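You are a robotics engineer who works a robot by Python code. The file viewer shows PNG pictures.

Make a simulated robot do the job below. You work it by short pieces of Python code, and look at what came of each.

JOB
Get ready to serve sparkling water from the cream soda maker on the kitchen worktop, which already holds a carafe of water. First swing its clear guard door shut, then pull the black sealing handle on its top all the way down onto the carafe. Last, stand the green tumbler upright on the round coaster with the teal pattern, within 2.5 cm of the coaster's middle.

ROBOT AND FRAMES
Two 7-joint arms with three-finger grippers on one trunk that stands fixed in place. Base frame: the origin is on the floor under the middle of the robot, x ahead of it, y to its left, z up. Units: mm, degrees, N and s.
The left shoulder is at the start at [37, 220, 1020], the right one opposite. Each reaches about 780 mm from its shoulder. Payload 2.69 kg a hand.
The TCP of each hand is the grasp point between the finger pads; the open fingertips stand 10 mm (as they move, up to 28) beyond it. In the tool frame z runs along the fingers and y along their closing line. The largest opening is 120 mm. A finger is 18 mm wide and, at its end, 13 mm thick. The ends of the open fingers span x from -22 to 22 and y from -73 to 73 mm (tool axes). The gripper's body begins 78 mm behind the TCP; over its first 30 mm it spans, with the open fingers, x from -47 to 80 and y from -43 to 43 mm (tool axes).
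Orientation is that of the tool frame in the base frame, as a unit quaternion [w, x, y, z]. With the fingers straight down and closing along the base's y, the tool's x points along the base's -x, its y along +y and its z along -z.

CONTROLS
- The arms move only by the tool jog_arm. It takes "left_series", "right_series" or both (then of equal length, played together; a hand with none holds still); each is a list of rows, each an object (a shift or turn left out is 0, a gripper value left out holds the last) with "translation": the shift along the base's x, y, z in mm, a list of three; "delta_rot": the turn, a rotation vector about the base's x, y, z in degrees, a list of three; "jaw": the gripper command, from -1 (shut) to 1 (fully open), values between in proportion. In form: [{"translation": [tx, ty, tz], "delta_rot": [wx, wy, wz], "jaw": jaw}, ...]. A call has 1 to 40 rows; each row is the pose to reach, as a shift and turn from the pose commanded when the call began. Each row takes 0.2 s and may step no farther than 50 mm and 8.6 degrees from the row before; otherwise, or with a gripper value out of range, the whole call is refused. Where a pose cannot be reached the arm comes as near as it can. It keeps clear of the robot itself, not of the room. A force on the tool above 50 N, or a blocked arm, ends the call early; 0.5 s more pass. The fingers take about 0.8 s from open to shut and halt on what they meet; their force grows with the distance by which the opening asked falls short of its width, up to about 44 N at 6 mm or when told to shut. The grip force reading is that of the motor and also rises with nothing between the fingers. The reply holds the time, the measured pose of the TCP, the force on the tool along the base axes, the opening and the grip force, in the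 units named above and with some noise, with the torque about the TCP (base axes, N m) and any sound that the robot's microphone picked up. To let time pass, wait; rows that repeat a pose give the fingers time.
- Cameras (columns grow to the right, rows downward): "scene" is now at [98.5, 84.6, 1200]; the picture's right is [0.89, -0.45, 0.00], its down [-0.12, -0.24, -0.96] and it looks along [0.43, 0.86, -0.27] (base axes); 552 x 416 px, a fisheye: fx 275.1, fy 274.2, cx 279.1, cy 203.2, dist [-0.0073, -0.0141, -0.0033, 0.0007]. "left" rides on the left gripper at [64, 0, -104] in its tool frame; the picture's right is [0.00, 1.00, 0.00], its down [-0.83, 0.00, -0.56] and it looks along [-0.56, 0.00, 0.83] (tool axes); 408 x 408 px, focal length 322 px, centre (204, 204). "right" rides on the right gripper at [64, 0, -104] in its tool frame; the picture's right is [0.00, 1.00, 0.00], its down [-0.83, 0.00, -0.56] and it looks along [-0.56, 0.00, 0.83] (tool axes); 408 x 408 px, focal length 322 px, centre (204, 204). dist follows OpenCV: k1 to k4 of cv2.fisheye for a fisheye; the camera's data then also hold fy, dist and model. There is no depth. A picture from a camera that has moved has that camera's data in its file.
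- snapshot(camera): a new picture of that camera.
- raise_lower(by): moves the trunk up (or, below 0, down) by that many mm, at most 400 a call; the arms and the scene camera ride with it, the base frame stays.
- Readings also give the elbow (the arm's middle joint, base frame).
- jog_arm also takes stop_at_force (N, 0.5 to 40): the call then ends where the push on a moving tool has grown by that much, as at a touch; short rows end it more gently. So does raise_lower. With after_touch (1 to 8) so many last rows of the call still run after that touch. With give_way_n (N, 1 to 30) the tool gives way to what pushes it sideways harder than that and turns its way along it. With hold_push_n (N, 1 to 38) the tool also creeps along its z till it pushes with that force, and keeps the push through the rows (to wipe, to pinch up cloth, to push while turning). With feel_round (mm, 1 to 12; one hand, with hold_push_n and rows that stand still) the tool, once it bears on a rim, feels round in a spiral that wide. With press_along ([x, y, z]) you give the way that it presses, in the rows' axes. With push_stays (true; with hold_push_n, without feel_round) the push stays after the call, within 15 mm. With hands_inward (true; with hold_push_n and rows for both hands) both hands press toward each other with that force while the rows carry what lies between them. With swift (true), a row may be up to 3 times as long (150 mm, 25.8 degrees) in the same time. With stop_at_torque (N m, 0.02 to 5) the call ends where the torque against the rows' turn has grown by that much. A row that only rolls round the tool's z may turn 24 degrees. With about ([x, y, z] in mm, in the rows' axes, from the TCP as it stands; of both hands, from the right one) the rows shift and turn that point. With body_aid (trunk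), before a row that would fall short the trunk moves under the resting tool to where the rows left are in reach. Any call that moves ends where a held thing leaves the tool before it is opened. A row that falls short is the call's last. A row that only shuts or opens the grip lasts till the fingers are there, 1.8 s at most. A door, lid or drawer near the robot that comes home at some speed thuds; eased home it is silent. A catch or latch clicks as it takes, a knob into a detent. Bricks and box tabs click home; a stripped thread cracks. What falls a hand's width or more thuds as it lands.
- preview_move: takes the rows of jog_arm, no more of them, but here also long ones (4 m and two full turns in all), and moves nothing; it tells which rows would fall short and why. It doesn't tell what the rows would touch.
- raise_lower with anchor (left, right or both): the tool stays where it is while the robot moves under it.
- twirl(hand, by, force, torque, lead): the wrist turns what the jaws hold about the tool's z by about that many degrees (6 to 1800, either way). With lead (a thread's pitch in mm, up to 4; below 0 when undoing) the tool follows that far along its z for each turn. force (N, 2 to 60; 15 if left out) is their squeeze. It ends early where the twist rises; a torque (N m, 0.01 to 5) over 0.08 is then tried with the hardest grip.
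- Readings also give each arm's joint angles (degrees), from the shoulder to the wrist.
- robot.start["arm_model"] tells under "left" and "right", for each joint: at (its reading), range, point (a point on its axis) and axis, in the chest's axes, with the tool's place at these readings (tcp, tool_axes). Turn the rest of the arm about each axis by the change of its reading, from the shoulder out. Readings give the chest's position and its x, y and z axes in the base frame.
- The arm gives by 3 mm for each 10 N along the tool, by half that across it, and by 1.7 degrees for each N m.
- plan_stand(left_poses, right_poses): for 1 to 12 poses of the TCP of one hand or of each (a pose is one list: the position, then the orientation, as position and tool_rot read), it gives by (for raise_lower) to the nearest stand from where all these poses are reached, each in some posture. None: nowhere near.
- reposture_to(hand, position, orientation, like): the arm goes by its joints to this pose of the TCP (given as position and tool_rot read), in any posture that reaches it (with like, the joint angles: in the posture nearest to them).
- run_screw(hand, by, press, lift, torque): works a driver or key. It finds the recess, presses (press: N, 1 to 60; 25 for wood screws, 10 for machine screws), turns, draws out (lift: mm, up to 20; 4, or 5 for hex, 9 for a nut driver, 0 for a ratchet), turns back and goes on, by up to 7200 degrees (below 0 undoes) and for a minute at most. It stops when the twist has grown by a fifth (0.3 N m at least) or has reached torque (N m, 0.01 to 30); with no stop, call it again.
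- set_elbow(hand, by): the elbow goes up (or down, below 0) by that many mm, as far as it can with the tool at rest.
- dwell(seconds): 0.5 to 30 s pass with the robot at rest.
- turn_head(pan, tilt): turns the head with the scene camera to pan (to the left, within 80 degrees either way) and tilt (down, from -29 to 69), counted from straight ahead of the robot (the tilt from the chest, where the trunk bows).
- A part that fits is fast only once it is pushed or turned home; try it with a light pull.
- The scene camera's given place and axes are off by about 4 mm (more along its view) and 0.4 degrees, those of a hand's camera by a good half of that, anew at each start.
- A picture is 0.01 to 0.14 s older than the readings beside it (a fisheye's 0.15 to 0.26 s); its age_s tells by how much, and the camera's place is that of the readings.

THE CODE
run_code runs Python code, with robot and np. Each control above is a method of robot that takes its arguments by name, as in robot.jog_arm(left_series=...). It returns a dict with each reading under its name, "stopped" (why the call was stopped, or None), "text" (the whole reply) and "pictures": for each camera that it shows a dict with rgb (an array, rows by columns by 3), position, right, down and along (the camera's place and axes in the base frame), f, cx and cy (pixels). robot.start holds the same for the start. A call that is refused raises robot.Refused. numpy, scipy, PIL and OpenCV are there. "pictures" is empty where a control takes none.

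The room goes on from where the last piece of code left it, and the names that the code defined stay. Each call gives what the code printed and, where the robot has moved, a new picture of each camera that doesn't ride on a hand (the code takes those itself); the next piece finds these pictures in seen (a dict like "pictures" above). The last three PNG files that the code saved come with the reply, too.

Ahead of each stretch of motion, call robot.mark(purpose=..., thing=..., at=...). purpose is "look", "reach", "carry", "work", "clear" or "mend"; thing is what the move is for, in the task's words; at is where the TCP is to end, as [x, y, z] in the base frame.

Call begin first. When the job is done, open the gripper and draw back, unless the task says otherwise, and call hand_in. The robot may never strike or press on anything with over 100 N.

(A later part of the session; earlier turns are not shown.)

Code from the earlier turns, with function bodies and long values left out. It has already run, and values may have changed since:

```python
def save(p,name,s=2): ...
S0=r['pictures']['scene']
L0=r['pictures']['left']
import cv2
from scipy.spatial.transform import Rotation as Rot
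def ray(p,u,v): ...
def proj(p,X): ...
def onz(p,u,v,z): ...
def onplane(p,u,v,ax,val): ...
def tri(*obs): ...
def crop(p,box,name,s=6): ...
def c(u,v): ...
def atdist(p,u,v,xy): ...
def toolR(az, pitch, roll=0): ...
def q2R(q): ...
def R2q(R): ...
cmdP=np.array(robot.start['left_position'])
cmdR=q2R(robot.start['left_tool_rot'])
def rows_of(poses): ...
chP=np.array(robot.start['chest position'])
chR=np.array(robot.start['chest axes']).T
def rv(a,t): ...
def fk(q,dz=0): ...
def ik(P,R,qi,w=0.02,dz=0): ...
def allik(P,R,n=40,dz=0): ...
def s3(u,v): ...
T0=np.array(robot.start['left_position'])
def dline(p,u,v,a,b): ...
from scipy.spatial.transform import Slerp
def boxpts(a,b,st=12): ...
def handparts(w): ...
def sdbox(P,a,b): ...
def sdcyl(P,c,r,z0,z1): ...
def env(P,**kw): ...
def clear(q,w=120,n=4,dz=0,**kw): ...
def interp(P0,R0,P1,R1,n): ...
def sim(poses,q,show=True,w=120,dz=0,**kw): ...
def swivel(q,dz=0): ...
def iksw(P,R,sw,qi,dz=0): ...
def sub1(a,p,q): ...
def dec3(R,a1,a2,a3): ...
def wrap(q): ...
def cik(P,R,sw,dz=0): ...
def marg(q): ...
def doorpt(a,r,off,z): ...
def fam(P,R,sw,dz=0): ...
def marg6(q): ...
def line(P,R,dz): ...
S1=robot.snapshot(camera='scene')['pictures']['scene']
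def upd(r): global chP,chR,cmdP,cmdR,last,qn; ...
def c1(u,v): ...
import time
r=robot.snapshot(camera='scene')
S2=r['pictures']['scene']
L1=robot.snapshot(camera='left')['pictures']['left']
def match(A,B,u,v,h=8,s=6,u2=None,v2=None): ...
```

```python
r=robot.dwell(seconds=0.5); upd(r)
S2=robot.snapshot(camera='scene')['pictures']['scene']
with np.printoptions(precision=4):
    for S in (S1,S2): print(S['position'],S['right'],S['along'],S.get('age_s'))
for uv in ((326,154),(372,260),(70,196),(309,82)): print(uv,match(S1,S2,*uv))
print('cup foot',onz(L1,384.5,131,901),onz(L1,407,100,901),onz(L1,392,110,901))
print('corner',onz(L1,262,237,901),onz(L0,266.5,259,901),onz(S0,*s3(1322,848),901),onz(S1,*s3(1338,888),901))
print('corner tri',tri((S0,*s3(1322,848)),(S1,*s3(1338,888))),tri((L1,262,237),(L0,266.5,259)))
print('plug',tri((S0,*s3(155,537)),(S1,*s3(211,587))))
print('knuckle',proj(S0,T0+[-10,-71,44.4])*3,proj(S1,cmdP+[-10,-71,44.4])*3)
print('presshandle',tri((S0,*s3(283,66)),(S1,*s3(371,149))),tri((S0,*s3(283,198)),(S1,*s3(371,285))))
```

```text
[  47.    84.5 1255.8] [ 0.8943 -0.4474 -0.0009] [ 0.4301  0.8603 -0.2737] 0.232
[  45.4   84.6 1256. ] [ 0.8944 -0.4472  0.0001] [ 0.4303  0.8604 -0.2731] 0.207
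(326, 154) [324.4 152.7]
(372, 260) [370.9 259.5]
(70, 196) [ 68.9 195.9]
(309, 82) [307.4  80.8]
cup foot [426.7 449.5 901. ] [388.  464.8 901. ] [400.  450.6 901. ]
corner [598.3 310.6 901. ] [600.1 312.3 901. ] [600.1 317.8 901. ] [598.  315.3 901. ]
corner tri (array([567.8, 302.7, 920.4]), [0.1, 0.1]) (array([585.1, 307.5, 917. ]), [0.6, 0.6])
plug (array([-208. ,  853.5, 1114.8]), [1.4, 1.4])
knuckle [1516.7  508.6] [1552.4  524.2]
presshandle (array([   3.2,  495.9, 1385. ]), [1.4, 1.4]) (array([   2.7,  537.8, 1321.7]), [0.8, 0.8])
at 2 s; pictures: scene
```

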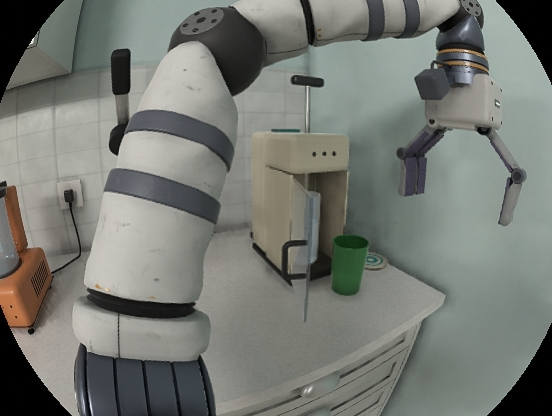

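```python
def t02(a,b):
    b2=match(S1,S2,*b,h=10); return tri((S0,*a),(S2,*b2))
for n,(a,b) in dict(led1=((428,334),(481,525)),led2=((497,335),(531,524)),led3=((562,337),(579,522)),doortop=((350,540),(472,742)),doorbot=((347,1412),(434,1360)),hingetop=((288,462),(374,636)),
   cuprim=((677,901),(661,963)),coaster=((835,1050),(760,1051)),hcornerT=((203,868),(343,978)),hcornerB=((205,1085),(342,1130)),baseFL=((303,1200),(366,1182))).items():
    print(n,t02(c(*a),c1(*b)))
for n,(a,b) in dict(corner=((1322,848),(1338,888)),plug=((155,537),(211,587)),ph1=((283,66),(371,149)),ph2=((283,198),(371,285)),pw=((245,345),(333,425))).items(): print(n,t02(s3(*a),s3(*b)))
def m2(u,v): return match(S1,S2,*c1(u,v),h=10)
for Z in (901,910,920):
    print(Z,'cupfoot',onz(S0,*c(655,1260),Z),onz(S2,*m2(635,1228),Z),onz(L1,384.5,131,Z),onz(L1,407,100,Z),'coaster',onz(S0,*c(835,1050),Z+6),onz(S2,*m2(760,1051),Z+6),'base',onz(S2,*m2(366,1182),Z))
crop(S2,(220,50,400,340),'c.png',5); crop(L1,(348,80,408,150),'d.png',10)
```

```text
led1 (array([ 352.8,  543.7, 1204.4]), [0.0, 0.0])
led2 (array([ 377.3,  542.5, 1204.3]), [0.1, 0.1])
led3 (array([ 403.3,  543.8, 1204.3]), [0.1, 0.1])
doortop (array([ 252. ,  394.5, 1159.5]), [0.4, 0.4])
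doorbot (array([253.5, 401.3, 932.9]), [0.3, 0.3])
hingetop (array([ 297.7,  530.8, 1165.2]), [1.2, 1.2])
cuprim (array([ 416.6,  489.6, 1021.8]), [1.8, 1.8])
coaster (array([549.9, 541.8, 918.4]), [0.3, 0.3])
hcornerT (array([ 229.3,  428.2, 1079.5]), [0.8, 0.8])
hcornerB (array([ 226.3,  422.1, 1027.3]), [0.3, 0.3])
baseFL (array([311.6, 554.7, 905.3]), [0.3, 0.3])
corner (array([597.1, 316.8, 902.4]), [0.5, 0.5])
plug (array([-225.6,  894.4, 1109.1]), [0.1, 0.1])
ph1 (array([  -5.4,  527.8, 1398. ]), [0.2, 0.2])
ph2 (array([  -5.6,  571.4, 1329.5]), [0.8, 0.8])
pw (array([ -37.6,  615.7, 1250.6]), [0.3, 0.3])
901 cupfoot [403.5 467.5 901. ] [401.5 465.8 901. ] [426.7 449.5 901. ] [388.  464.8 901. ] coaster [568.7 560.5 907. ] [566.4 557.1 907. ] base [314.5 560.2 901. ]
910 cupfoot [394.3 455.9 910. ] [392.5 456.2 910. ] [423.2 444.3 910. ] [385.5 459.2 910. ] coaster [554.3 545.9 916. ] [553.  544.9 916. ] base [307.7 548.2 910. ]
920 cupfoot [384.1 443.1 920. ] [382.5 445.4 920. ] [419.4 438.5 920. ] [382.6 453.  920. ] coaster [538.2 529.7 926. ] [538.1 531.3 926. ] base [300.1 534.8 920. ]
at 2 s; pictures: c.png, d.png
```

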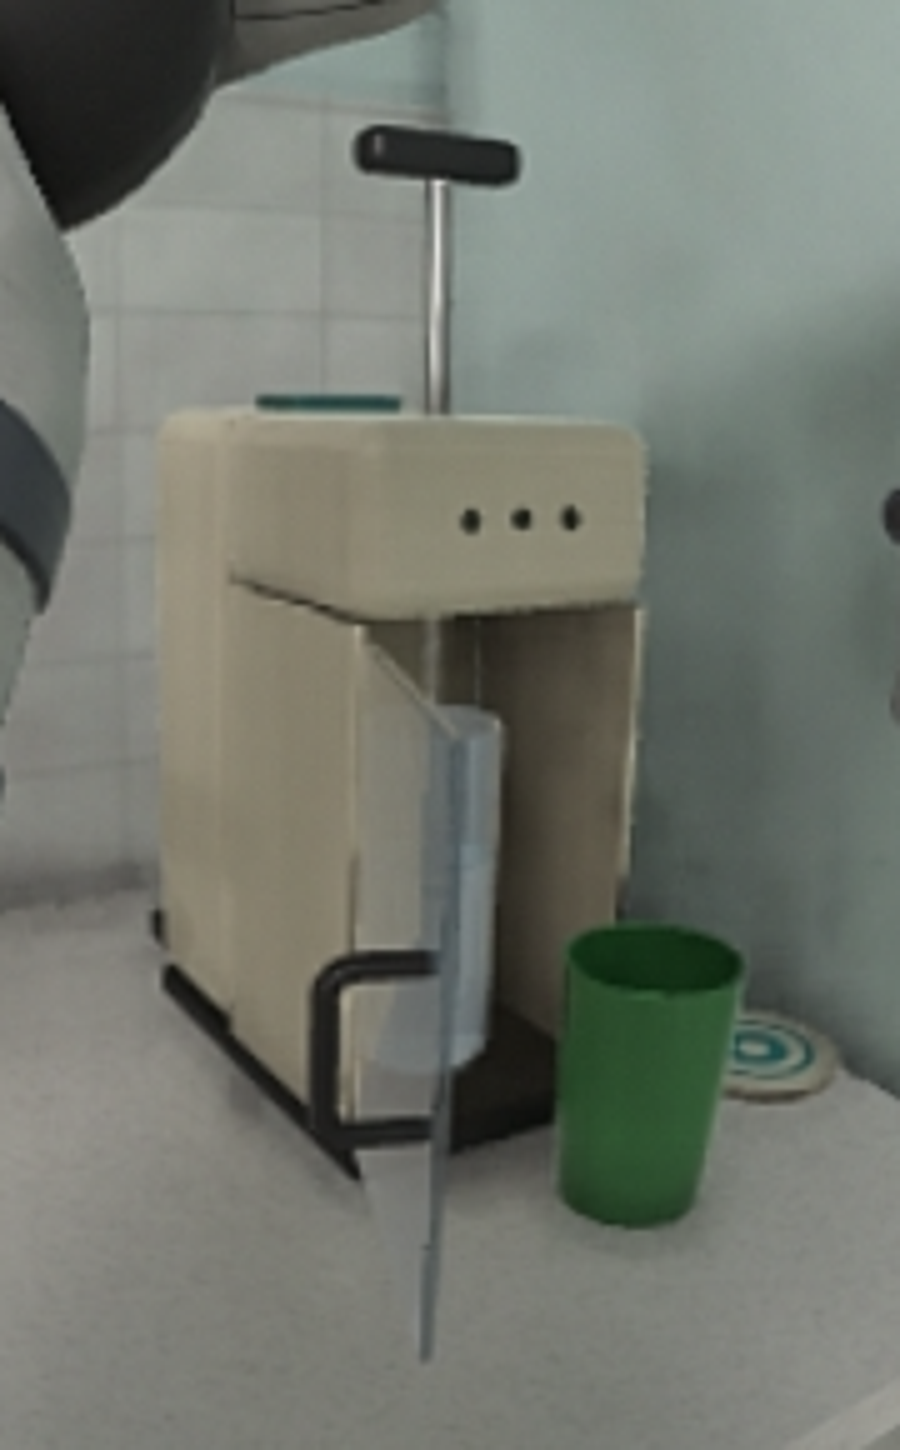

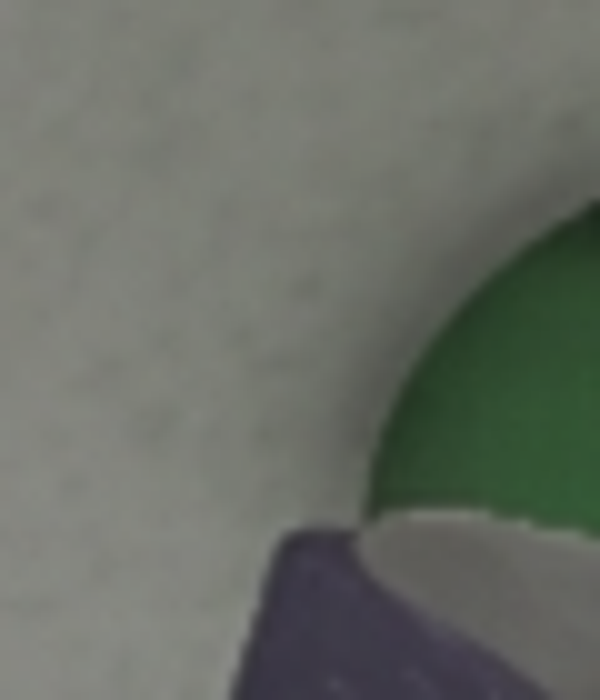

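```python
E=dict(hinge=np.array([303,543.]),door=109.5,cup=(413,478),L=152,mx=(302,457),my=546,top=1243)
ZT=905
def env(P,**kw):
    e={**E,**kw}; a=np.radians(e['door']); u=np.array([np.cos(a),-np.sin(a)]); n=np.array([-np.sin(a),-np.cos(a)])
    Q=np.c_[(P[:,:2]-e['hinge'])@u,(P[:,:2]-e['hinge'])@n,P[:,2]]
    o={'wall':603-P[:,0],'top':sdbox(P,(-900,308,0),(607,975,ZT)),'mach':sdbox(P,(e['mx'][0],e['my'],900),(e['mx'][1],825,e['top'])),
       'door':sdbox(Q,(0,-3,925),(e['L'],3,1162)),'dhandle':sdbox(Q,(122,0,1015),(146,42,1086)),
       'press':np.minimum(sdbox(P,(-150,570,900),(40,850,1330)),sdbox(P,(-40,500,1300),(30,650,1420)))}
    if e['cup'] is not None: o['cup']=sdcyl(P,e['cup'],38,900,1026)
    return o
G=np.array([413,478,1003.]); PK=np.array([478,372,1003.])
print('     swivel -120..160')
for az,pit in ((45,65),(60,70),(75,70),(90,70),(105,70),(120,70)):
    R=toolR(az,pit); z=R.apply([0,0,1])
    print(az,pit,' | '.join(line(P,R,0) for P in (G-75*z,G,PK,PK-70*z)))
    for P in (G,PK):
        q=fam(P,R,30)
        if q is not None: print('    ',q,clear(q,cup=None))
print('door')
for a0,a1 in ((-20,60),(-30,45),(0,70)):
    print('az',a0,a1,'pitch 15,30,45')
    for a in (110,90,70,50,30,15,0):
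        az=a0+(a1-a0)*(1-a/110)**1.5
        print('%4d %4d'%(a,az),' | '.join(line(doorpt(a,125,30,1135),toolR(az,pit),0) for pit in (15,30,45)))
```

```text
swivel -120..160
45 65 232100124420........1740..... | 543222346964210...0269841.... | .......02586655679999952..... | ........133211123579952......
     [157.3  26.2  12.1  89.3 -57.1 -54.7  69.4] [(65, 'fing', 'wall'), (73, 'knuck', 'wall'), (75, 'fore', 'door'), (80, 'fing', 'top')]
60 70 2432223456421.....13741...... | 554333457986432222479841..... | 0......13689888999999630..... | 0......025765556799962.......
     [165.5  32.7  -3.7  88.2 -50.5 -57.5  64.7] [(11, 'fing', 'mach'), (21, 'knuck', 'mach'), (31, 'body', 'mach'), (38, 'knuck', 'door')]
     [151.9  24.7  14.9  79.5 -51.2 -64.8  77.3] [(56, 'fing', 'wall'), (58, 'knuck', 'wall'), (79, 'body', 'wall'), (79, 'fore', 'door')]
75 70 2432223468643211124752....... | 55433346799765444579952...... | 10....02469999999999741...... | 1.....0135887788999630.......
     [161.6  32.2  -0.2  84.1 -51.9 -64.   80. ] [(26, 'fing', 'mach'), (39, 'knuck', 'mach'), (40, 'body', 'mach'), (43, 'knuck', 'door')]
     [147.9  23.2  17.3  73.4 -51.1 -71.9  90.5] [(49, 'knuck', 'wall'), (51, 'fing', 'wall'), (79, 'body', 'wall'), (80, 'fore', 'door')]
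90 70 254333457986544456863........ | 56444456899977666899630...... | 2100001357999999999742....... | 111001235799999998631........
     [157.   31.7   3.   78.4 -51.6 -70.9  93.3] [(44, 'fing', 'mach'), (45, 'knuck', 'door'), (46, 'fing', 'door'), (46, 'fore', 'door')]
     [143.4  21.7  19.4  65.8 -50.  -79.2 102.1] [(46, 'knuck', 'wall'), (52, 'fing', 'wall'), (79, 'fore', 'door'), (81, 'fing', 'top')]
105 70 146656679999887888630........ | 4765556899999988999741....... | 3322223568999999997520....... | 02344456799999976431.........
     [152.1  31.3   5.9  71.4 -50.2 -78.  105. ] [(40, 'body', 'mach'), (42, 'fing', 'mach'), (43, 'fore', 'door'), (49, 'fing', 'door')]
     [138.3  20.2  21.1  56.6 -48.1 -86.8 112.7] [(41, 'knuck', 'wall'), (48, 'fing', 'wall'), (60, 'body', 'wall'), (65, 'fore', 'wall')]
120 70 .1357999999999986531......... | 258777899999999999752........ | 135555678999999986531........ | .............................
     [146.9  30.9   8.5  63.1 -48.1 -85.1 115.8] [(25, 'fing', 'mach'), (31, 'body', 'mach'), (37, 'fore', 'door'), (40, 'knuck', 'mach')]
     [132.6  18.6  22.6  45.4 -46.  -94.7 122.2] [(42, 'body', 'wall'), (43, 'knuck', 'wall'), (44, 'cam', 'wall'), (47, 'fore', 'wall')]
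door
az -20 60 pitch 15,30,45
 110  -20 ..........0..........02468981 | ........03...........25799990 | .......043..........21112662.
  90  -13 .........40.........13566664. | .......043..........25679991. | ......0552..............086..
  70   -2 .......333.........23333333.. | ......3331..........002577... | .....32220...............1...
  50   12 ...10..011..........12222.... | ...1....0..............07.... | ..010...0...............8....
  30   29 1........0................... | 30.....................9..... | 231.....10............173....
  15   44 .....................474..... | 1.......01...........2852.... | 420....022...........3730....
   0   60 ........0320......03753...... | 1.......141........16631..... | 532100124521.......15630.....
az -30 45 pitch 15,30,45
 110  -30 ..........0........023578997. | .........10.........25799998. | ........23...........2113751.
  90  -24 .........10........135799992. | ........14..........46789990. | .......262..............196..
  70  -13 ........240........35777775.. | .......363..........2247991.. | ......4551...............9...
  50    0 .....04453..........555555... | ....032332.............59.... | ....322231...................
  30   16 12210.0022...........066..... | .1310..011................... | .042111131.............58....
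  15   30 31......12................... | 531....011.............9..... | 3532111232............4950...
   0   45 1.......1............174..... | 420....0230..........1983.... | 75322123541..........49520...
az 0 70 pitch 15,30,45
 110    0 ........020............122222 | .......153............2555551 | ......2542..............0262.
  90    5 ............................. | ......3211..........1123333.. | .....2100................5...
  70   15 ............................. | ...1...................03.... | ...0.........................
  50   28 0......................0..... | 2......................6..... | .1.....................51....
  30   43 .....................464..... | .....................152..... | 20......0............251.....
  15   56 .........10........16410..... | .........1..........452...... | 31.....0220.........352......
   0   70 ........03431101135520....... | 0.......24310....13652....... | 53210113564210..0135630......
at 2 s; pictures: none, as the robot has not moved
```

```python
Rg=toolR(80,72); pre=G-Rg.apply([0,0,1])*85
qp=fam(pre,Rg,22); print(pre,qp)
ok=True
for t in np.linspace(0,1,8):
    q=qn+(qp-qn)*t; cl=clear(q); print(fk(q)[0],cl[:2]); ok&=cl[0][0]>30
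assert ok
robot.mark(purpose='reach',thing='green tumbler',at=G.tolist())
r=robot.reposture_to(hand='left',position=pre.tolist(),orientation=R2q(Rg),like=qp.tolist()); upd(r); print(r['text'])
L2=robot.snapshot(camera='left')['pictures']['left']; save(L2,'l2.png',3); print(L2['age_s'])
```

```text
[ 408.4  452.1 1083.8] [164.7  22.7  -3.2  74.3 -37.3 -75.3  74.7]
[ 339.1  219.8 1186.9] [(124, 'fing', 'door'), (133, 'knuck', 'door')]
[ 359.9  243.7 1168.7] [(111, 'fing', 'door'), (115, 'knuck', 'door')]
[ 377.6  271.3 1150.8] [(99, 'knuck', 'door'), (101, 'fing', 'door')]
[ 391.9  302.5 1133.8] [(87, 'knuck', 'door'), (91, 'fing', 'door')]
[ 402.3  336.7 1118.1] [(78, 'knuck', 'door'), (84, 'fing', 'door')]
[ 408.6  373.4 1104.2] [(72, 'knuck', 'door'), (77, 'fing', 'door')]
[ 410.7  412.1 1092.6] [(64, 'knuck', 'door'), (66, 'fing', 'cup')]
[ 408.4  452.2 1083.8] [(47, 'knuck', 'door'), (51, 'fing', 'door')]
clock: 3.5
left_position: [409.1, 451.9, 1083.4]
left_tool_rot: [0.118, -0.637, 0.756, 0.097]
left_wrist_force: [-0.2, 0.0, 0.4]
left_torque: [0.05, -0.01, 0.01]
left_grip_width: 120.0
left_gripper_force: 0.0
left_joint angles: [165.2, 21.8, -4.8, 74.6, -35.4, -74.6, 73.9]
left_elbow: [133.3, 330.0, 1313.7]
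right_position: [343.6, -220.7, 1187.6]
right_tool_rot: [-0.001, -0.001, 1.0, 0.001]
right_wrist_force: [-0.1, 0.0, -0.1]
right_torque: [0.01, 0.03, 0.04]
right_grip_width: 120.0
right_gripper_force: 0.1
right_joint angles: [169.6, 24.5, 38.3, 75.5, -30.7, -102.4, 27.0]
right_elbow: [110.8, -324.6, 1326.1]
trunk travel left (down, up): [-436.0, 2.0]
chest position: [-15.7, -1.2, 1075.6]
chest axes: [[0.9908, 0.0001, -0.135], [0.0, 1.0, 0.0001], [0.135, -0.0001, 0.9908]]
head pan, tilt: [63.4, 15.8]
0.041
at 3 s; pictures: scene, l2.png
```

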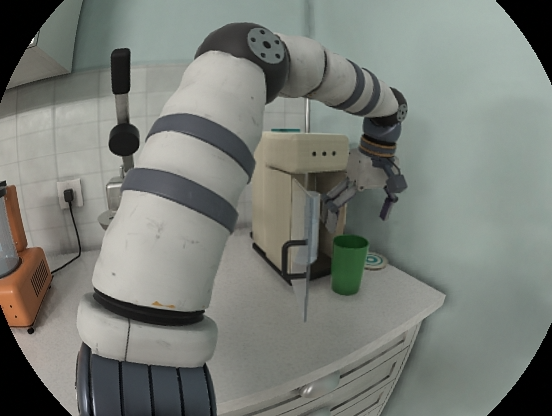

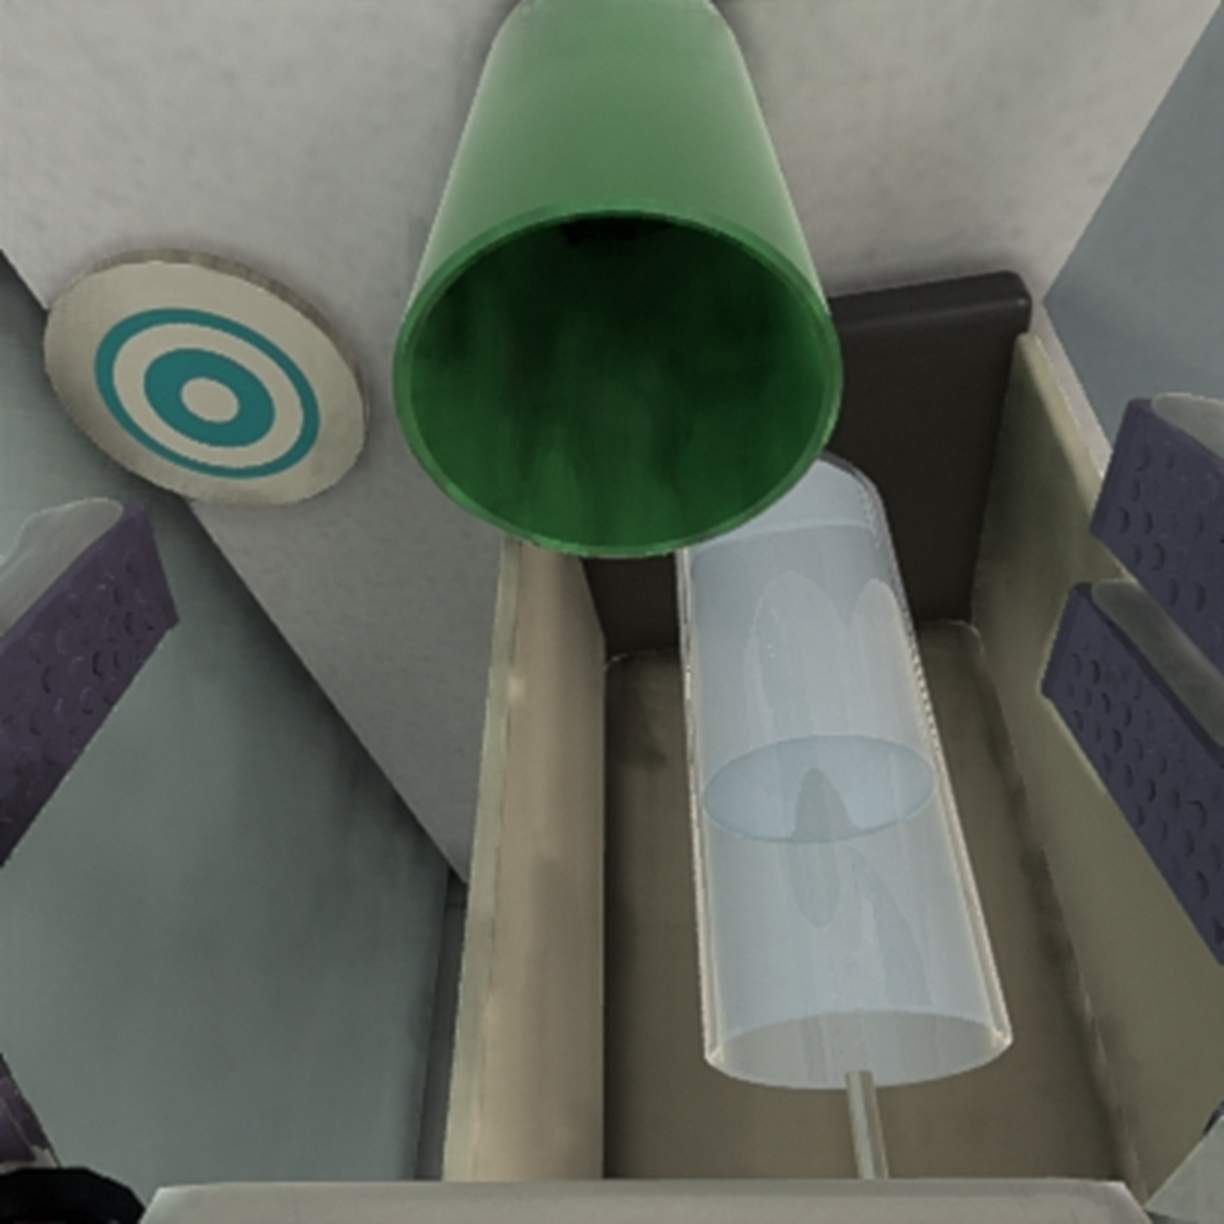

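```python
def circ(p,uvs,z):
    P=np.array([onz(p,*uv,z)[:2] for uv in uvs]); A=np.c_[2*P,np.ones(len(P))]; s=np.linalg.lstsq(A,(P**2).sum(1),rcond=None)[0]
    R=np.sqrt(s[2]+s[0]**2+s[1]**2); return s[:2],round(R,1),round(float(np.std(np.linalg.norm(P-s[:2],axis=1))),2)
rim=[s3(*x) for x in ((394,372),(842,378),(618,557),(618,203),(450,497),(790,495),(450,268),(785,268))]
for z in (1015,1020,1025,1030): print(z,circ(L2,rim,z),onz(S0,*c(677,901),z),onz(S2,*c1(654,960),z))
print('coaster',tri((L2,*s3(210,400)),(S0,*c(835,1050)),(S2,*m2(760,1051))))
co=[s3(*x) for x in ((45,345),(165,261),(362,425),(260,504),(100,448),(290,310))]
for z in (905,910,915): print(z,circ(L2,co,z))
print('wall edge',[onz(L2,*s3(*x),903) for x in ((0,250),(190,503),(450,865))])
print('baseFL',tri((L2,*s3(1020,272)),(S0,*c(303,1200)),(S2,*m2(366,1182))))
print('carafe top',tri((L2,*s3(859,1049)),(S2,*c1(431,722))))
print('base front',onz(L2,*s3(830,299),903),onz(L2,*s3(1008,270),903))
for z in (920,925,930): print('door bottom',onz(L2,*s3(1043,298),z),onz(L2,*s3(1218,5),z),onz(S0,*c(347,1412),z),onz(S2,*c1(425,1360),z))
def vline(obs):
    A=[];b=[]
    for p,u,v in obs:
        o,d=ray(p,u,v); n=np.array([-d[1],d[0]]); n/=np.linalg.norm(n); A.append(n); b.append(n@o[:2])
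    return np.linalg.lstsq(np.array(A),np.array(b),rcond=None)[0]
print('nozzle',vline([(L2,*s3(866,1120)),(S2,*c1(433,660)),(S0,*c(397,520))]),'rod',vline([(L2,*s3(866,1120)),(S2,*c1(436,300))]))
print('right side front',vline([(L2,*s3(474,1000)),(S2,*c1(635,700)),(S0,*c(659,560))]))
print('hinge',vline([(L2,*s3(1043,298)),(S2,*c1(366,640)),(S0,*c(290,470))]))
```

```text
1015 (array([412.9, 484.3]), np.float64(42.4), 0.36) [ 432.2  507.2 1015. ] [ 426.8  498.  1015. ]
1020 (array([412.2, 480.2]), np.float64(41.0), 0.34) [ 423.2  495.8 1020. ] [ 418.9  489.4 1020. ]
1025 (array([411.5, 476.1]), np.float64(39.5), 0.33) [ 414.2  484.4 1025. ] [ 411.   480.8 1025. ]
1030 (array([410.8, 472. ]), np.float64(38.1), 0.32) [ 405.1  473.  1030. ] [ 403.1  472.2 1030. ]
coaster (array([550.6, 539.5, 918.6]), [4.3, 1.9, 2.3])
905 (array([562.3, 544.9]), np.float64(50.1), 0.41)
910 (array([559. , 541.3]), np.float64(49.1), 0.41)
915 (array([555.7, 537.8]), np.float64(48.2), 0.4)
wall edge [array([596.8, 485.3, 903. ]), array([595. , 591.2, 903. ]), array([597. , 920.9, 903. ])]
baseFL (array([304.2, 538.3, 915.2]), [2.6, 0.6, 2.3])
carafe top (array([ 377.5,  610.3, 1102. ]), [0.9, 0.9])
base front [357.3 543.5 903. ] [305.2 542.6 903. ]
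door bottom [299.8 541.8 920. ] [273.8 470.3 920. ] [261.4 416.9 920. ] [261.7 413.4 920. ]
door bottom [301.7 538.1 925. ] [276.3 468.1 925. ] [258.5 410.9 925. ] [258.5 408.5 925. ]
door bottom [303.6 534.4 930. ] [278.7 465.9 930. ] [255.6 405.  930. ] [255.3 403.6 930. ]
nozzle [378.1 611.3] rod [378.  612.4]
right side front [454.7 556. ]
hinge [301.9 537.9]
at 3 s; pictures: none, as the robot has not moved
```

```python
from scipy.interpolate import CubicSpline, PchipInterpolator
def jaw(w): return w/60-1
def ease(n): t=np.linspace(0,1,n+1)[1:]; return 0.5*t+0.5*(3*t*t-2*t**3)
def lin(P1,R1,n,j0=None,j1=None,P0=None,R0=None):
    P0=cmdP if P0 is None else np.array(P0,float); R0=cmdR if R0 is None else R0
    s=Slerp([0,1],Rot.concatenate([R0,R1]))
    return [(P0+(np.array(P1)-P0)*t,s(min(1,t)),None if j0 is None else j0+(j1-j0)*t) for t in ease(n)]
def brief(r):
    print({k.replace('left_',''):r[k] for k in r if k.startswith('left') or k in('stopped','clock')},'swivel',round(swivel(qn)))
    for k in r:
        if not k.startswith(('left','right_','chest','head','trunk')) and k not in ('stopped','clock','text','pictures'): print(k,r[k])
def go(poses,**kw):
    r=robot.jog_arm(left_series=rows_of(poses),**kw); upd(r); brief(r); return r
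G=np.array([411.5,476,1006.]); E['cup']=G[:2]; E['hinge']=np.array([302,540.])
ps=lin(G,Rg,5,1,jaw(104))
print(robot.preview_move(left_series=rows_of(ps))['text']); sim(ps,qn,w=104)
r=go(ps+[(G,Rg,jaw(72))])
L3=robot.snapshot(camera='left')['pictures']['left']; save(L3,'l3.png',2); print(clear(qn,w=78,cup=None))
```

```text
every row is in reach
[ 409.5  455.6 1071.6] [165.  22.  -5.  76. -36. -73.  74.] 0.0 [ 135.  333. 1309.] [(30, 'fing', 'cup'), (53, 'fing', 'mach'), (54, 'knuck', 'door')]
[ 410.   461.  1054.3] [164.  23.  -6.  78. -37. -70.  75.] 0.0 [ 137.  337. 1305.] [(17, 'fing', 'cup'), (48, 'fing', 'mach'), (53, 'knuck', 'door')]
[ 410.6  466.9 1035.1] [163.  24.  -7.  79. -38. -67.  76.] 0.0 [ 141.  341. 1301.] [(13, 'fing', 'cup'), (38, 'knuck', 'cup'), (42, 'fing', 'mach')]
[ 411.1  472.3 1017.8] [162.  25.  -7.  81. -39. -64.  76.] 0.0 [ 145.  345. 1296.] [(14, 'fing', 'cup'), (23, 'knuck', 'cup'), (36, 'fing', 'mach')]
[ 411.5  476.  1006. ] [161.  26.  -8.  82. -39. -62.  77.] 0.0 [ 148.  348. 1293.] [(14, 'fing', 'cup'), (16, 'knuck', 'cup'), (32, 'fing', 'mach')]
{'stopped': None, 'clock': 5.3, 'position': [410.1, 475.3, 1006.7], 'tool_rot': [0.122, -0.633, 0.758, 0.104], 'wrist_force': [0.6, 0.1, 0.2], 'torque': [0.0, -0.07, 0.01], 'grip_width': 74.8, 'gripper_force': 9.4, 'joint angles': [160.8, 24.5, -8.7, 82.1, -38.2, -61.5, 76.1], 'elbow': [145.3, 342.4, 1296.5], "left joints allow a turn about the tool's z of": [260.0, -150.0]} swivel 18
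[(34, 'fing', 'mach'), (43, 'body', 'mach'), (47, 'knuck', 'mach'), (56, 'fore', 'door')]
at 5 s; pictures: scene, l3.png
```

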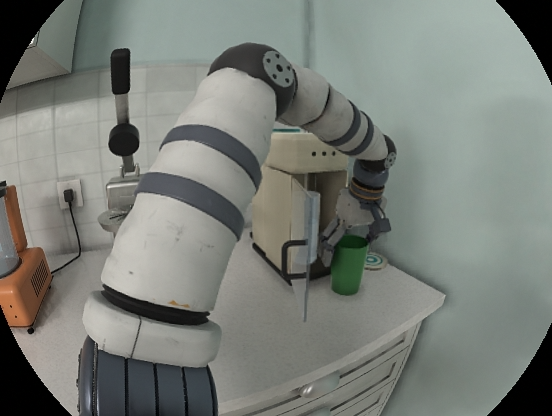

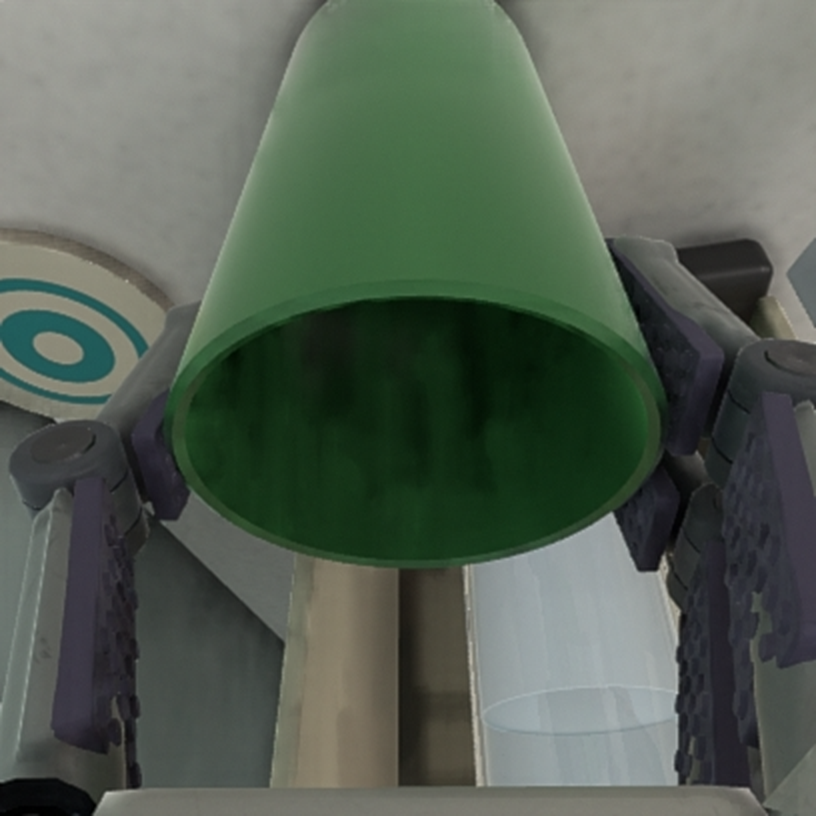

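```python
def go(poses,**kw):
    global cmdP,cmdR
    r=robot.jog_arm(left_series=rows_of(poses),**kw); upd(r); brief(r)
    if r['stopped'] is None and np.linalg.norm(cmdP-poses[-1][0])<6 and 'give_way_n' not in kw and 'hold_push_n' not in kw: cmdP=np.array(poses[-1][0],float); cmdR=poses[-1][1]
    return r
cmdP=G.copy(); cmdR=Rg
PK=np.array([472,385,1006.])
ps=[(G,Rg,jaw(68))]
n=10
for i in range(1,n+1):
    t=i/n; s=np.clip((t-0.1)/0.8,0,1); s=3*s*s-2*s**3
    ps.append((G+(PK-G)*s+[0,0,28*np.sin(np.pi*t)**0.8+6*t],Rg,None))
print(robot.preview_move(left_series=rows_of(ps))['text']); sim(ps[::2],qn,w=76,cup=None)
robot.mark(purpose='carry',thing='green tumbler, out of the guard door\'s swing',at=PK.tolist())
r=go(ps)
L4=robot.snapshot(camera='left')['pictures']['left']; save(L4,'l4.png',2)
crop(robot.snapshot(camera='scene')['pictures']['scene'],(280,150,460,350),'c.png',5)
```

```text
every row is in reach
[ 411.5  476.  1006. ] [161.  25.  -9.  81. -38. -62.  76.] 0.0 [ 149.  345. 1294.] [(33, 'fing', 'mach'), (42, 'body', 'mach'), (46, 'knuck', 'mach')]
[ 414.1  472.1 1025.5] [161.  24.  -8.  79. -37. -65.  75.] 0.0 [ 147.  341. 1297.] [(37, 'fing', 'mach'), (46, 'body', 'mach'), (50, 'knuck', 'mach')]
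[ 430.6  447.2 1035.3] [159.  21.  -5.  76. -35. -68.  76.] 0.0 [ 159.  326. 1297.] [(62, 'fing', 'mach'), (71, 'body', 'mach'), (75, 'knuck', 'mach')]
[ 452.9  413.8 1036.5] [155.  17.  -2.  72. -32. -70.  78.] 0.0 [ 178.  307. 1291.] [(94, 'knuck', 'wall'), (95, 'fing', 'mach'), (96, 'fore', 'door')]
[ 469.4  388.9 1029.1] [152.  15.   0.  69. -31. -71.  81.] 0.0 [ 193.  292. 1284.] [(77, 'knuck', 'wall'), (81, 'fing', 'wall'), (88, 'body', 'wall')]
[ 472.  385. 1012.] [150.  14.   0.  71. -31. -68.  82.] 0.0 [ 198.  291. 1280.] [(74, 'knuck', 'wall'), (77, 'fing', 'top'), (78, 'fing', 'wall')]
{'stopped': None, 'clock': 8.6, 'position': [472.0, 385.1, 1011.9], 'tool_rot': [0.122, -0.633, 0.758, 0.104], 'wrist_force': [-0.2, 0.1, -0.7], 'torque': [0.04, 0.01, 0.03], 'grip_width': 74.9, 'gripper_force': 41.2, 'joint angles': [150.3, 13.1, -0.8, 70.7, -29.6, -67.4, 81.2], 'elbow': [197.4, 287.8, 1278.4], "left joints allow a turn about the tool's z of": [270.0, -130.0]} swivel 10
at 9 s; pictures: scene, l4.png, c.png
```

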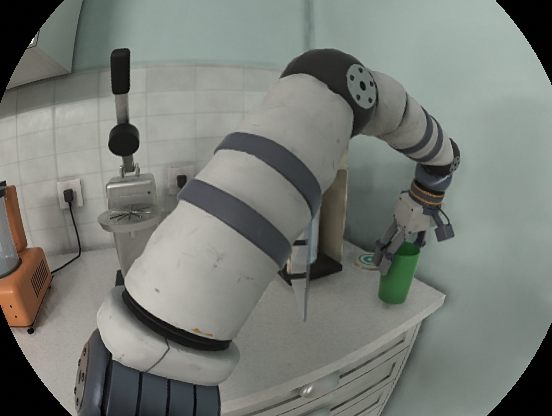

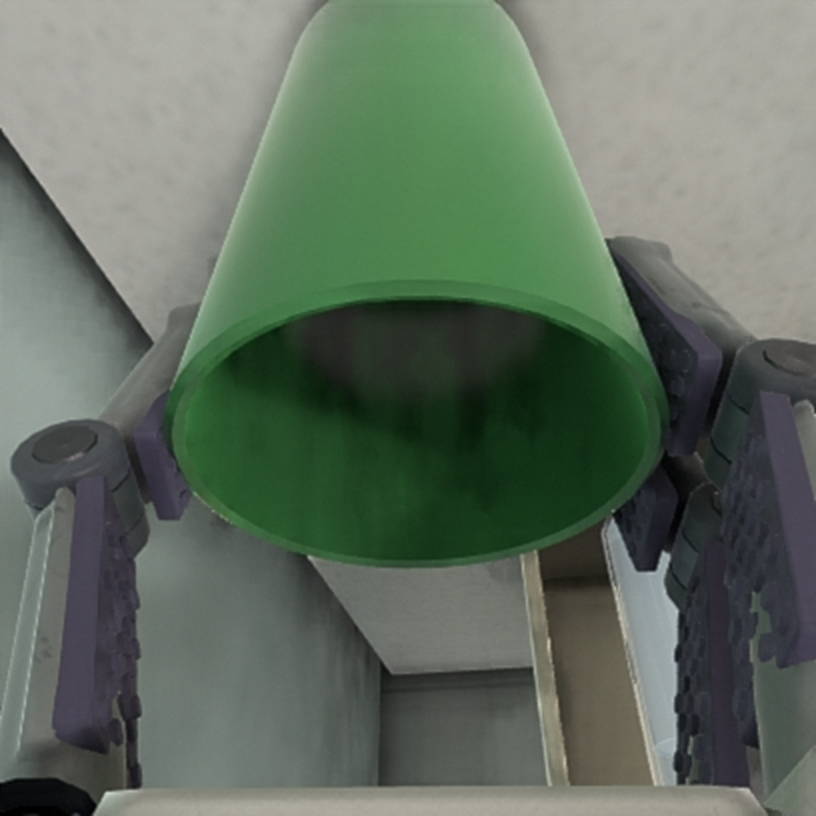

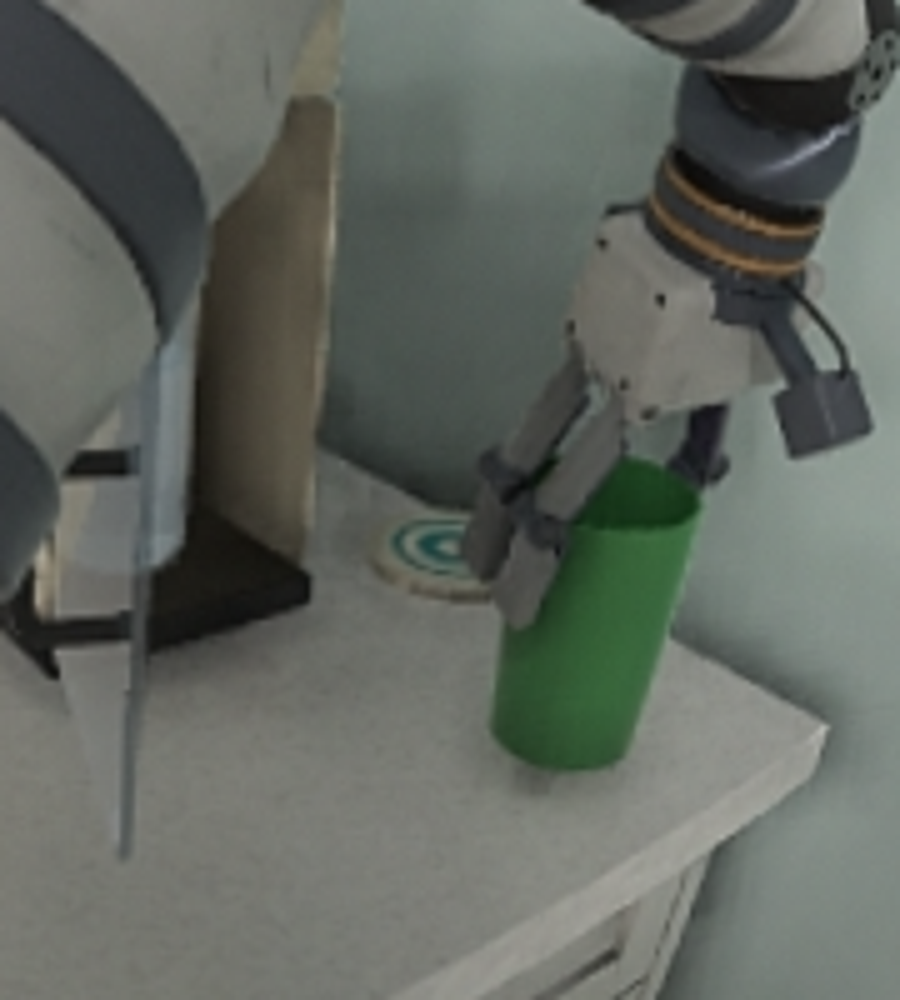

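```python
r=go([(PK+[0,0,z],Rg,None) for z in (3,1,-0.5,-2)],stop_at_force=3)
from scipy.optimize import minimize
def dn(a): a=np.radians(a); return np.array([-np.sin(a),-np.cos(a),0])
def azpit(R):
    z=R[:,2]; az=np.degrees(np.arctan2(z[1],z[0])); pit=np.degrees(np.arcsin(-z[2])); ro=(toolR(az,pit).inv()*Rot.from_matrix(R)).as_rotvec(degrees=True)[2]; return np.array([az,pit,ro])
sws=np.arange(-120,161,10)
for a in (110,85,60,35,15,0):
    best=[]
    for az in range(-60,121,10):
        for pit in range(0,71,10):
            R=toolR(az,pit); z=R.apply([0,0,1]); inc=-z@dn(a)
            if inc<(0.6 if a<20 else 0.3): continue
            P=doorpt(a,130,8,1128)-28*z
            ms=[(marg6(q),sw) for sw in range(-60,151,10) for q in [fam(P,R,sw)] if q is not None]
            if ms: best.append((round(max(ms)[0]),max(ms)[1],len(ms),az,pit,round(inc,2)))
    best.sort(reverse=True); print(a,[tuple(float(x) for x in b) for b in best[:7]]); print('   up',[tuple(float(x) for x in b) for b in best if b[1]<30][:4])
```

```text
{'stopped': "stopped in row 4 (left hand): the force on the tool changed by as much as was asked; the commanded pose now lies on the row's line, as far along as the tool got", 'clock': 10.1, 'position': [469.9, 385.0, 1006.1], 'tool_rot': [0.121, -0.633, 0.758, 0.103], 'wrist_force': [-0.3, -0.6, 1.1], 'torque': [-0.04, -0.01, -0.05], 'grip_width': 74.9, 'gripper_force': 41.1, 'joint angles': [149.4, 14.3, 0.6, 71.5, -31.7, -66.9, 82.7], 'elbow': [195.2, 289.9, 1278.1], "left joints allow a turn about the tool's z of": [270.0, -130.0]} swivel 12
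stopped in row 4 (left hand) the force on the tool changed by as much as was asked; the commanded pose now lies on the row's line, as far along as the tool got
110 [(29.0, 130.0, 8.0, -50.0, 10.0, 0.85), (29.0, 110.0, 8.0, -50.0, 20.0, 0.81), (29.0, 100.0, 7.0, -60.0, 0.0, 0.77), (28.0, 130.0, 9.0, -40.0, 20.0, 0.88), (27.0, 90.0, 7.0, -60.0, 10.0, 0.75), (26.0, 130.0, 10.0, -30.0, 30.0, 0.85), (26.0, 130.0, 9.0, -40.0, 30.0, 0.81)]
   up [(11.0, -40.0, 5.0, -20.0, 50.0, 0.64), (11.0, -40.0, 3.0, -30.0, 60.0, 0.49), (11.0, -50.0, 4.0, -30.0, 70.0, 0.34), (10.0, -40.0, 6.0, -10.0, 50.0, 0.63)]
85 [(36.0, 120.0, 8.0, -50.0, 10.0, 0.56), (35.0, 100.0, 6.0, -60.0, 0.0, 0.42), (34.0, 120.0, 8.0, -40.0, 20.0, 0.66), (33.0, 130.0, 10.0, -30.0, 30.0, 0.71), (33.0, 120.0, 7.0, -50.0, 20.0, 0.54), (32.0, 110.0, 7.0, -50.0, 0.0, 0.57), (31.0, 100.0, 5.0, -60.0, 10.0, 0.42)]
   up [(12.0, -40.0, 4.0, -40.0, 60.0, 0.35), (12.0, -40.0, 3.0, -30.0, 50.0, 0.53), (11.0, -40.0, 5.0, -30.0, 60.0, 0.41), (11.0, -40.0, 4.0, -20.0, 50.0, 0.58)]
60 [(43.0, 120.0, 8.0, -40.0, 20.0, 0.32), (38.0, 120.0, 8.0, -30.0, 20.0, 0.47), (38.0, 110.0, 8.0, -40.0, 10.0, 0.34), (35.0, 110.0, 7.0, -40.0, 0.0, 0.34), (33.0, 120.0, 10.0, -30.0, 10.0, 0.49), (29.0, 110.0, 9.0, -30.0, 0.0, 0.5), (28.0, 120.0, 10.0, -20.0, 20.0, 0.6)]
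   up [(15.0, -40.0, 6.0, -30.0, 50.0, 0.32), (15.0, -50.0, 6.0, -20.0, 60.0, 0.32), (15.0, -50.0, 5.0, -20.0, 50.0, 0.41), (14.0, 0.0, 4.0, 100.0, 0.0, 0.34)]
35 [(36.0, 120.0, 7.0, -10.0, 30.0, 0.37), (31.0, 120.0, 10.0, -10.0, 20.0, 0.4), (29.0, 120.0, 6.0, 0.0, 30.0, 0.5), (26.0, 120.0, 10.0, -10.0, 10.0, 0.42), (25.0, 120.0, 5.0, 10.0, 40.0, 0.54), (24.0, 120.0, 5.0, 10.0, 30.0, 0.61), (23.0, 120.0, 10.0, -10.0, 0.0, 0.42)]
   up [(21.0, -10.0, 11.0, 110.0, 40.0, 0.44), (21.0, -10.0, 10.0, 110.0, 30.0, 0.5), (21.0, -20.0, 11.0, 110.0, 50.0, 0.37), (20.0, 0.0, 7.0, 100.0, 10.0, 0.7)]
15 [(27.0, 110.0, 4.0, 30.0, 30.0, 0.61), (25.0, 0.0, 8.0, 100.0, 10.0, 0.89), (23.0, -20.0, 12.0, 110.0, 40.0, 0.63), (22.0, 0.0, 10.0, 100.0, 20.0, 0.85), (22.0, -10.0, 11.0, 110.0, 30.0, 0.71), (21.0, 0.0, 7.0, 90.0, 0.0, 0.97), (21.0, -10.0, 10.0, 110.0, 20.0, 0.77)]
   up [(25.0, 0.0, 8.0, 100.0, 10.0, 0.89), (23.0, -20.0, 12.0, 110.0, 40.0, 0.63), (22.0, 0.0, 10.0, 100.0, 20.0, 0.85), (22.0, -10.0, 11.0, 110.0, 30.0, 0.71)]
0 [(27.0, 0.0, 11.0, 100.0, 10.0, 0.97), (26.0, -20.0, 14.0, 100.0, 50.0, 0.63), (25.0, -20.0, 12.0, 110.0, 30.0, 0.81), (24.0, -10.0, 12.0, 100.0, 20.0, 0.93), (24.0, -20.0, 14.0, 100.0, 40.0, 0.75), (24.0, -20.0, 11.0, 110.0, 20.0, 0.88), (23.0, 0.0, 10.0, 100.0, 0.0, 0.98)]
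   up [(27.0, 0.0, 11.0, 100.0, 10.0, 0.97), (26.0, -20.0, 14.0, 100.0, 50.0, 0.63), (25.0, -20.0, 12.0, 110.0, 30.0, 0.81), (24.0, -10.0, 12.0, 100.0, 20.0, 0.93)]
at 10 s; pictures: scene
```

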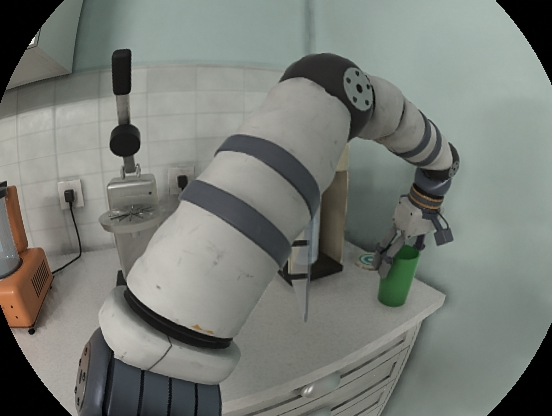

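```python
def bestm(P,R,rng=range(-60,61,10)):
    ms=[(marg6(q),sw) for sw in rng for q in [fam(P,R,sw)] if q is not None]
    return '%2d/%3d'%max(ms) if ms else '  .   '
for a in (109.5,70):
  for z,off in ((965,20),(1050,36),(1130,20)):
    print('door',a,'z',z,' pitch 0..90 by 15')
    for az in (30,50,70,90,110,130):
        print('%4d'%az,'  '.join(bestm(doorpt(a,145,off,z),toolR(az,pit)) for pit in range(0,91,15)))
for z in (1358,1285):
    for az in (70,90):
        print(z,az,' | '.join(line(np.array([360,606,z]),toolR(az,pit,90),0) for pit in (0,12,25)))
```

```text
door 109.5 z 965  pitch 0..90 by 15
  30   .       .       .       .       .      5/-30  10/-30
  50   .       .       .       .       .      4/-30  10/-30
  70   .       .       .       .       .      4/-30  10/-30
  90  7/ 10   2/ 30   1/ 50   2/ 60   1/-30   5/-30  10/-30
 110 20/  0  19/ 10  15/ 30   7/ 50   3/-30   7/-30  10/-30
 130 18/-10  24/  0  19/-10  12/-20   7/-20   9/-30  10/-30
door 109.5 z 1050  pitch 0..90 by 15
  30   .       .       .       .       .       .      5/-40
  50   .       .       .       .       .       .      5/-40
  70   .       .       .       .       .       .      5/-40
  90   .       .       .       .       .       .      5/-40
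 110 15/  0   7/ 20   0/ 40    .       .       .      5/-40
 130 16/-10  14/-10   8/-20   3/-30   1/-30   1/-40   5/-40
door 109.5 z 1130  pitch 0..90 by 15
  30   .       .       .       .       .       .      6/-40
  50   .       .       .       .       .       .      6/-40
  70   .       .       .       .       .       .      6/-40
  90   .       .       .       .       .       .      6/-40
 110  4/-20    .       .       .       .      0/-40   6/-40
 130  9/-20   8/-20   3/-30   1/-30   0/-40   2/-40   6/-40
door 70 z 965  pitch 0..90 by 15
  30   .       .       .       .      6/-30  10/-30  15/-30
  50   .       .       .      1/-20   3/-30   8/-30  15/-30
  70 11/ 10   8/ 30   8/ 50  12/ 60   4/-20   8/-30  15/-30
  90 16/  0  25/ 10  20/ 30  18/ 50  13/ 60   9/-20  15/-30
 110 14/  0  20/  0  24/ 10  19/ 40  15/ 60  12/-20  15/-30
 130 11/-20  17/-10  23/  0  23/ 20  18/ 50  14/-20  15/-30
door 70 z 1050  pitch 0..90 by 15
  30   .       .       .       .       .      1/-30   8/-30
  50   .       .       .       .       .      1/-30   8/-30
  70  3/ 20   4/ 40   3/ 50    .       .      1/-30   8/-30
  90 17/  0  12/ 20   9/ 40   5/ 50   1/ 60   4/-30   8/-30
 110 11/  0  18/  0  12/ 20   9/ 40   7/ 60   6/-30   8/-30
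 130  9/-20  12/-10  18/-10  13/-10   9/-20  10/-30   8/-30
door 70 z 1130  pitch 0..90 by 15
  30   .       .       .       .       .      3/-40  12/-40
  50   .       .       .       .       .      3/-40  12/-40
  70  3/ 30    .      1/ 60    .       .      3/-40  12/-40
  90  8/ 10   4/ 30   3/ 40   1/ 50   0/ 60   4/-40  12/-40
 110 13/-10  11/-10   7/ 20   5/-30   5/-30   7/-40  12/-40
 130  6/-30   9/-20  13/-20  14/-20  12/-30   9/-40  12/-40
1358 70 5653222341............3...... | 4875444431............351.... | 37999886420..........14541...
1358 90 7654444565310.....134....43.. | 698776777532100.0024540...30. | 599999998765544445566540...40
1285 70 7431000132............1...... | 6643212241............44..... | 4876544552............3310...
1285 90 6432112356420.....032...03... | 7643334565310.....0220....1.. | 69877677864210...01331.......
at 10 s; pictures: none, as the robot has not moved
```

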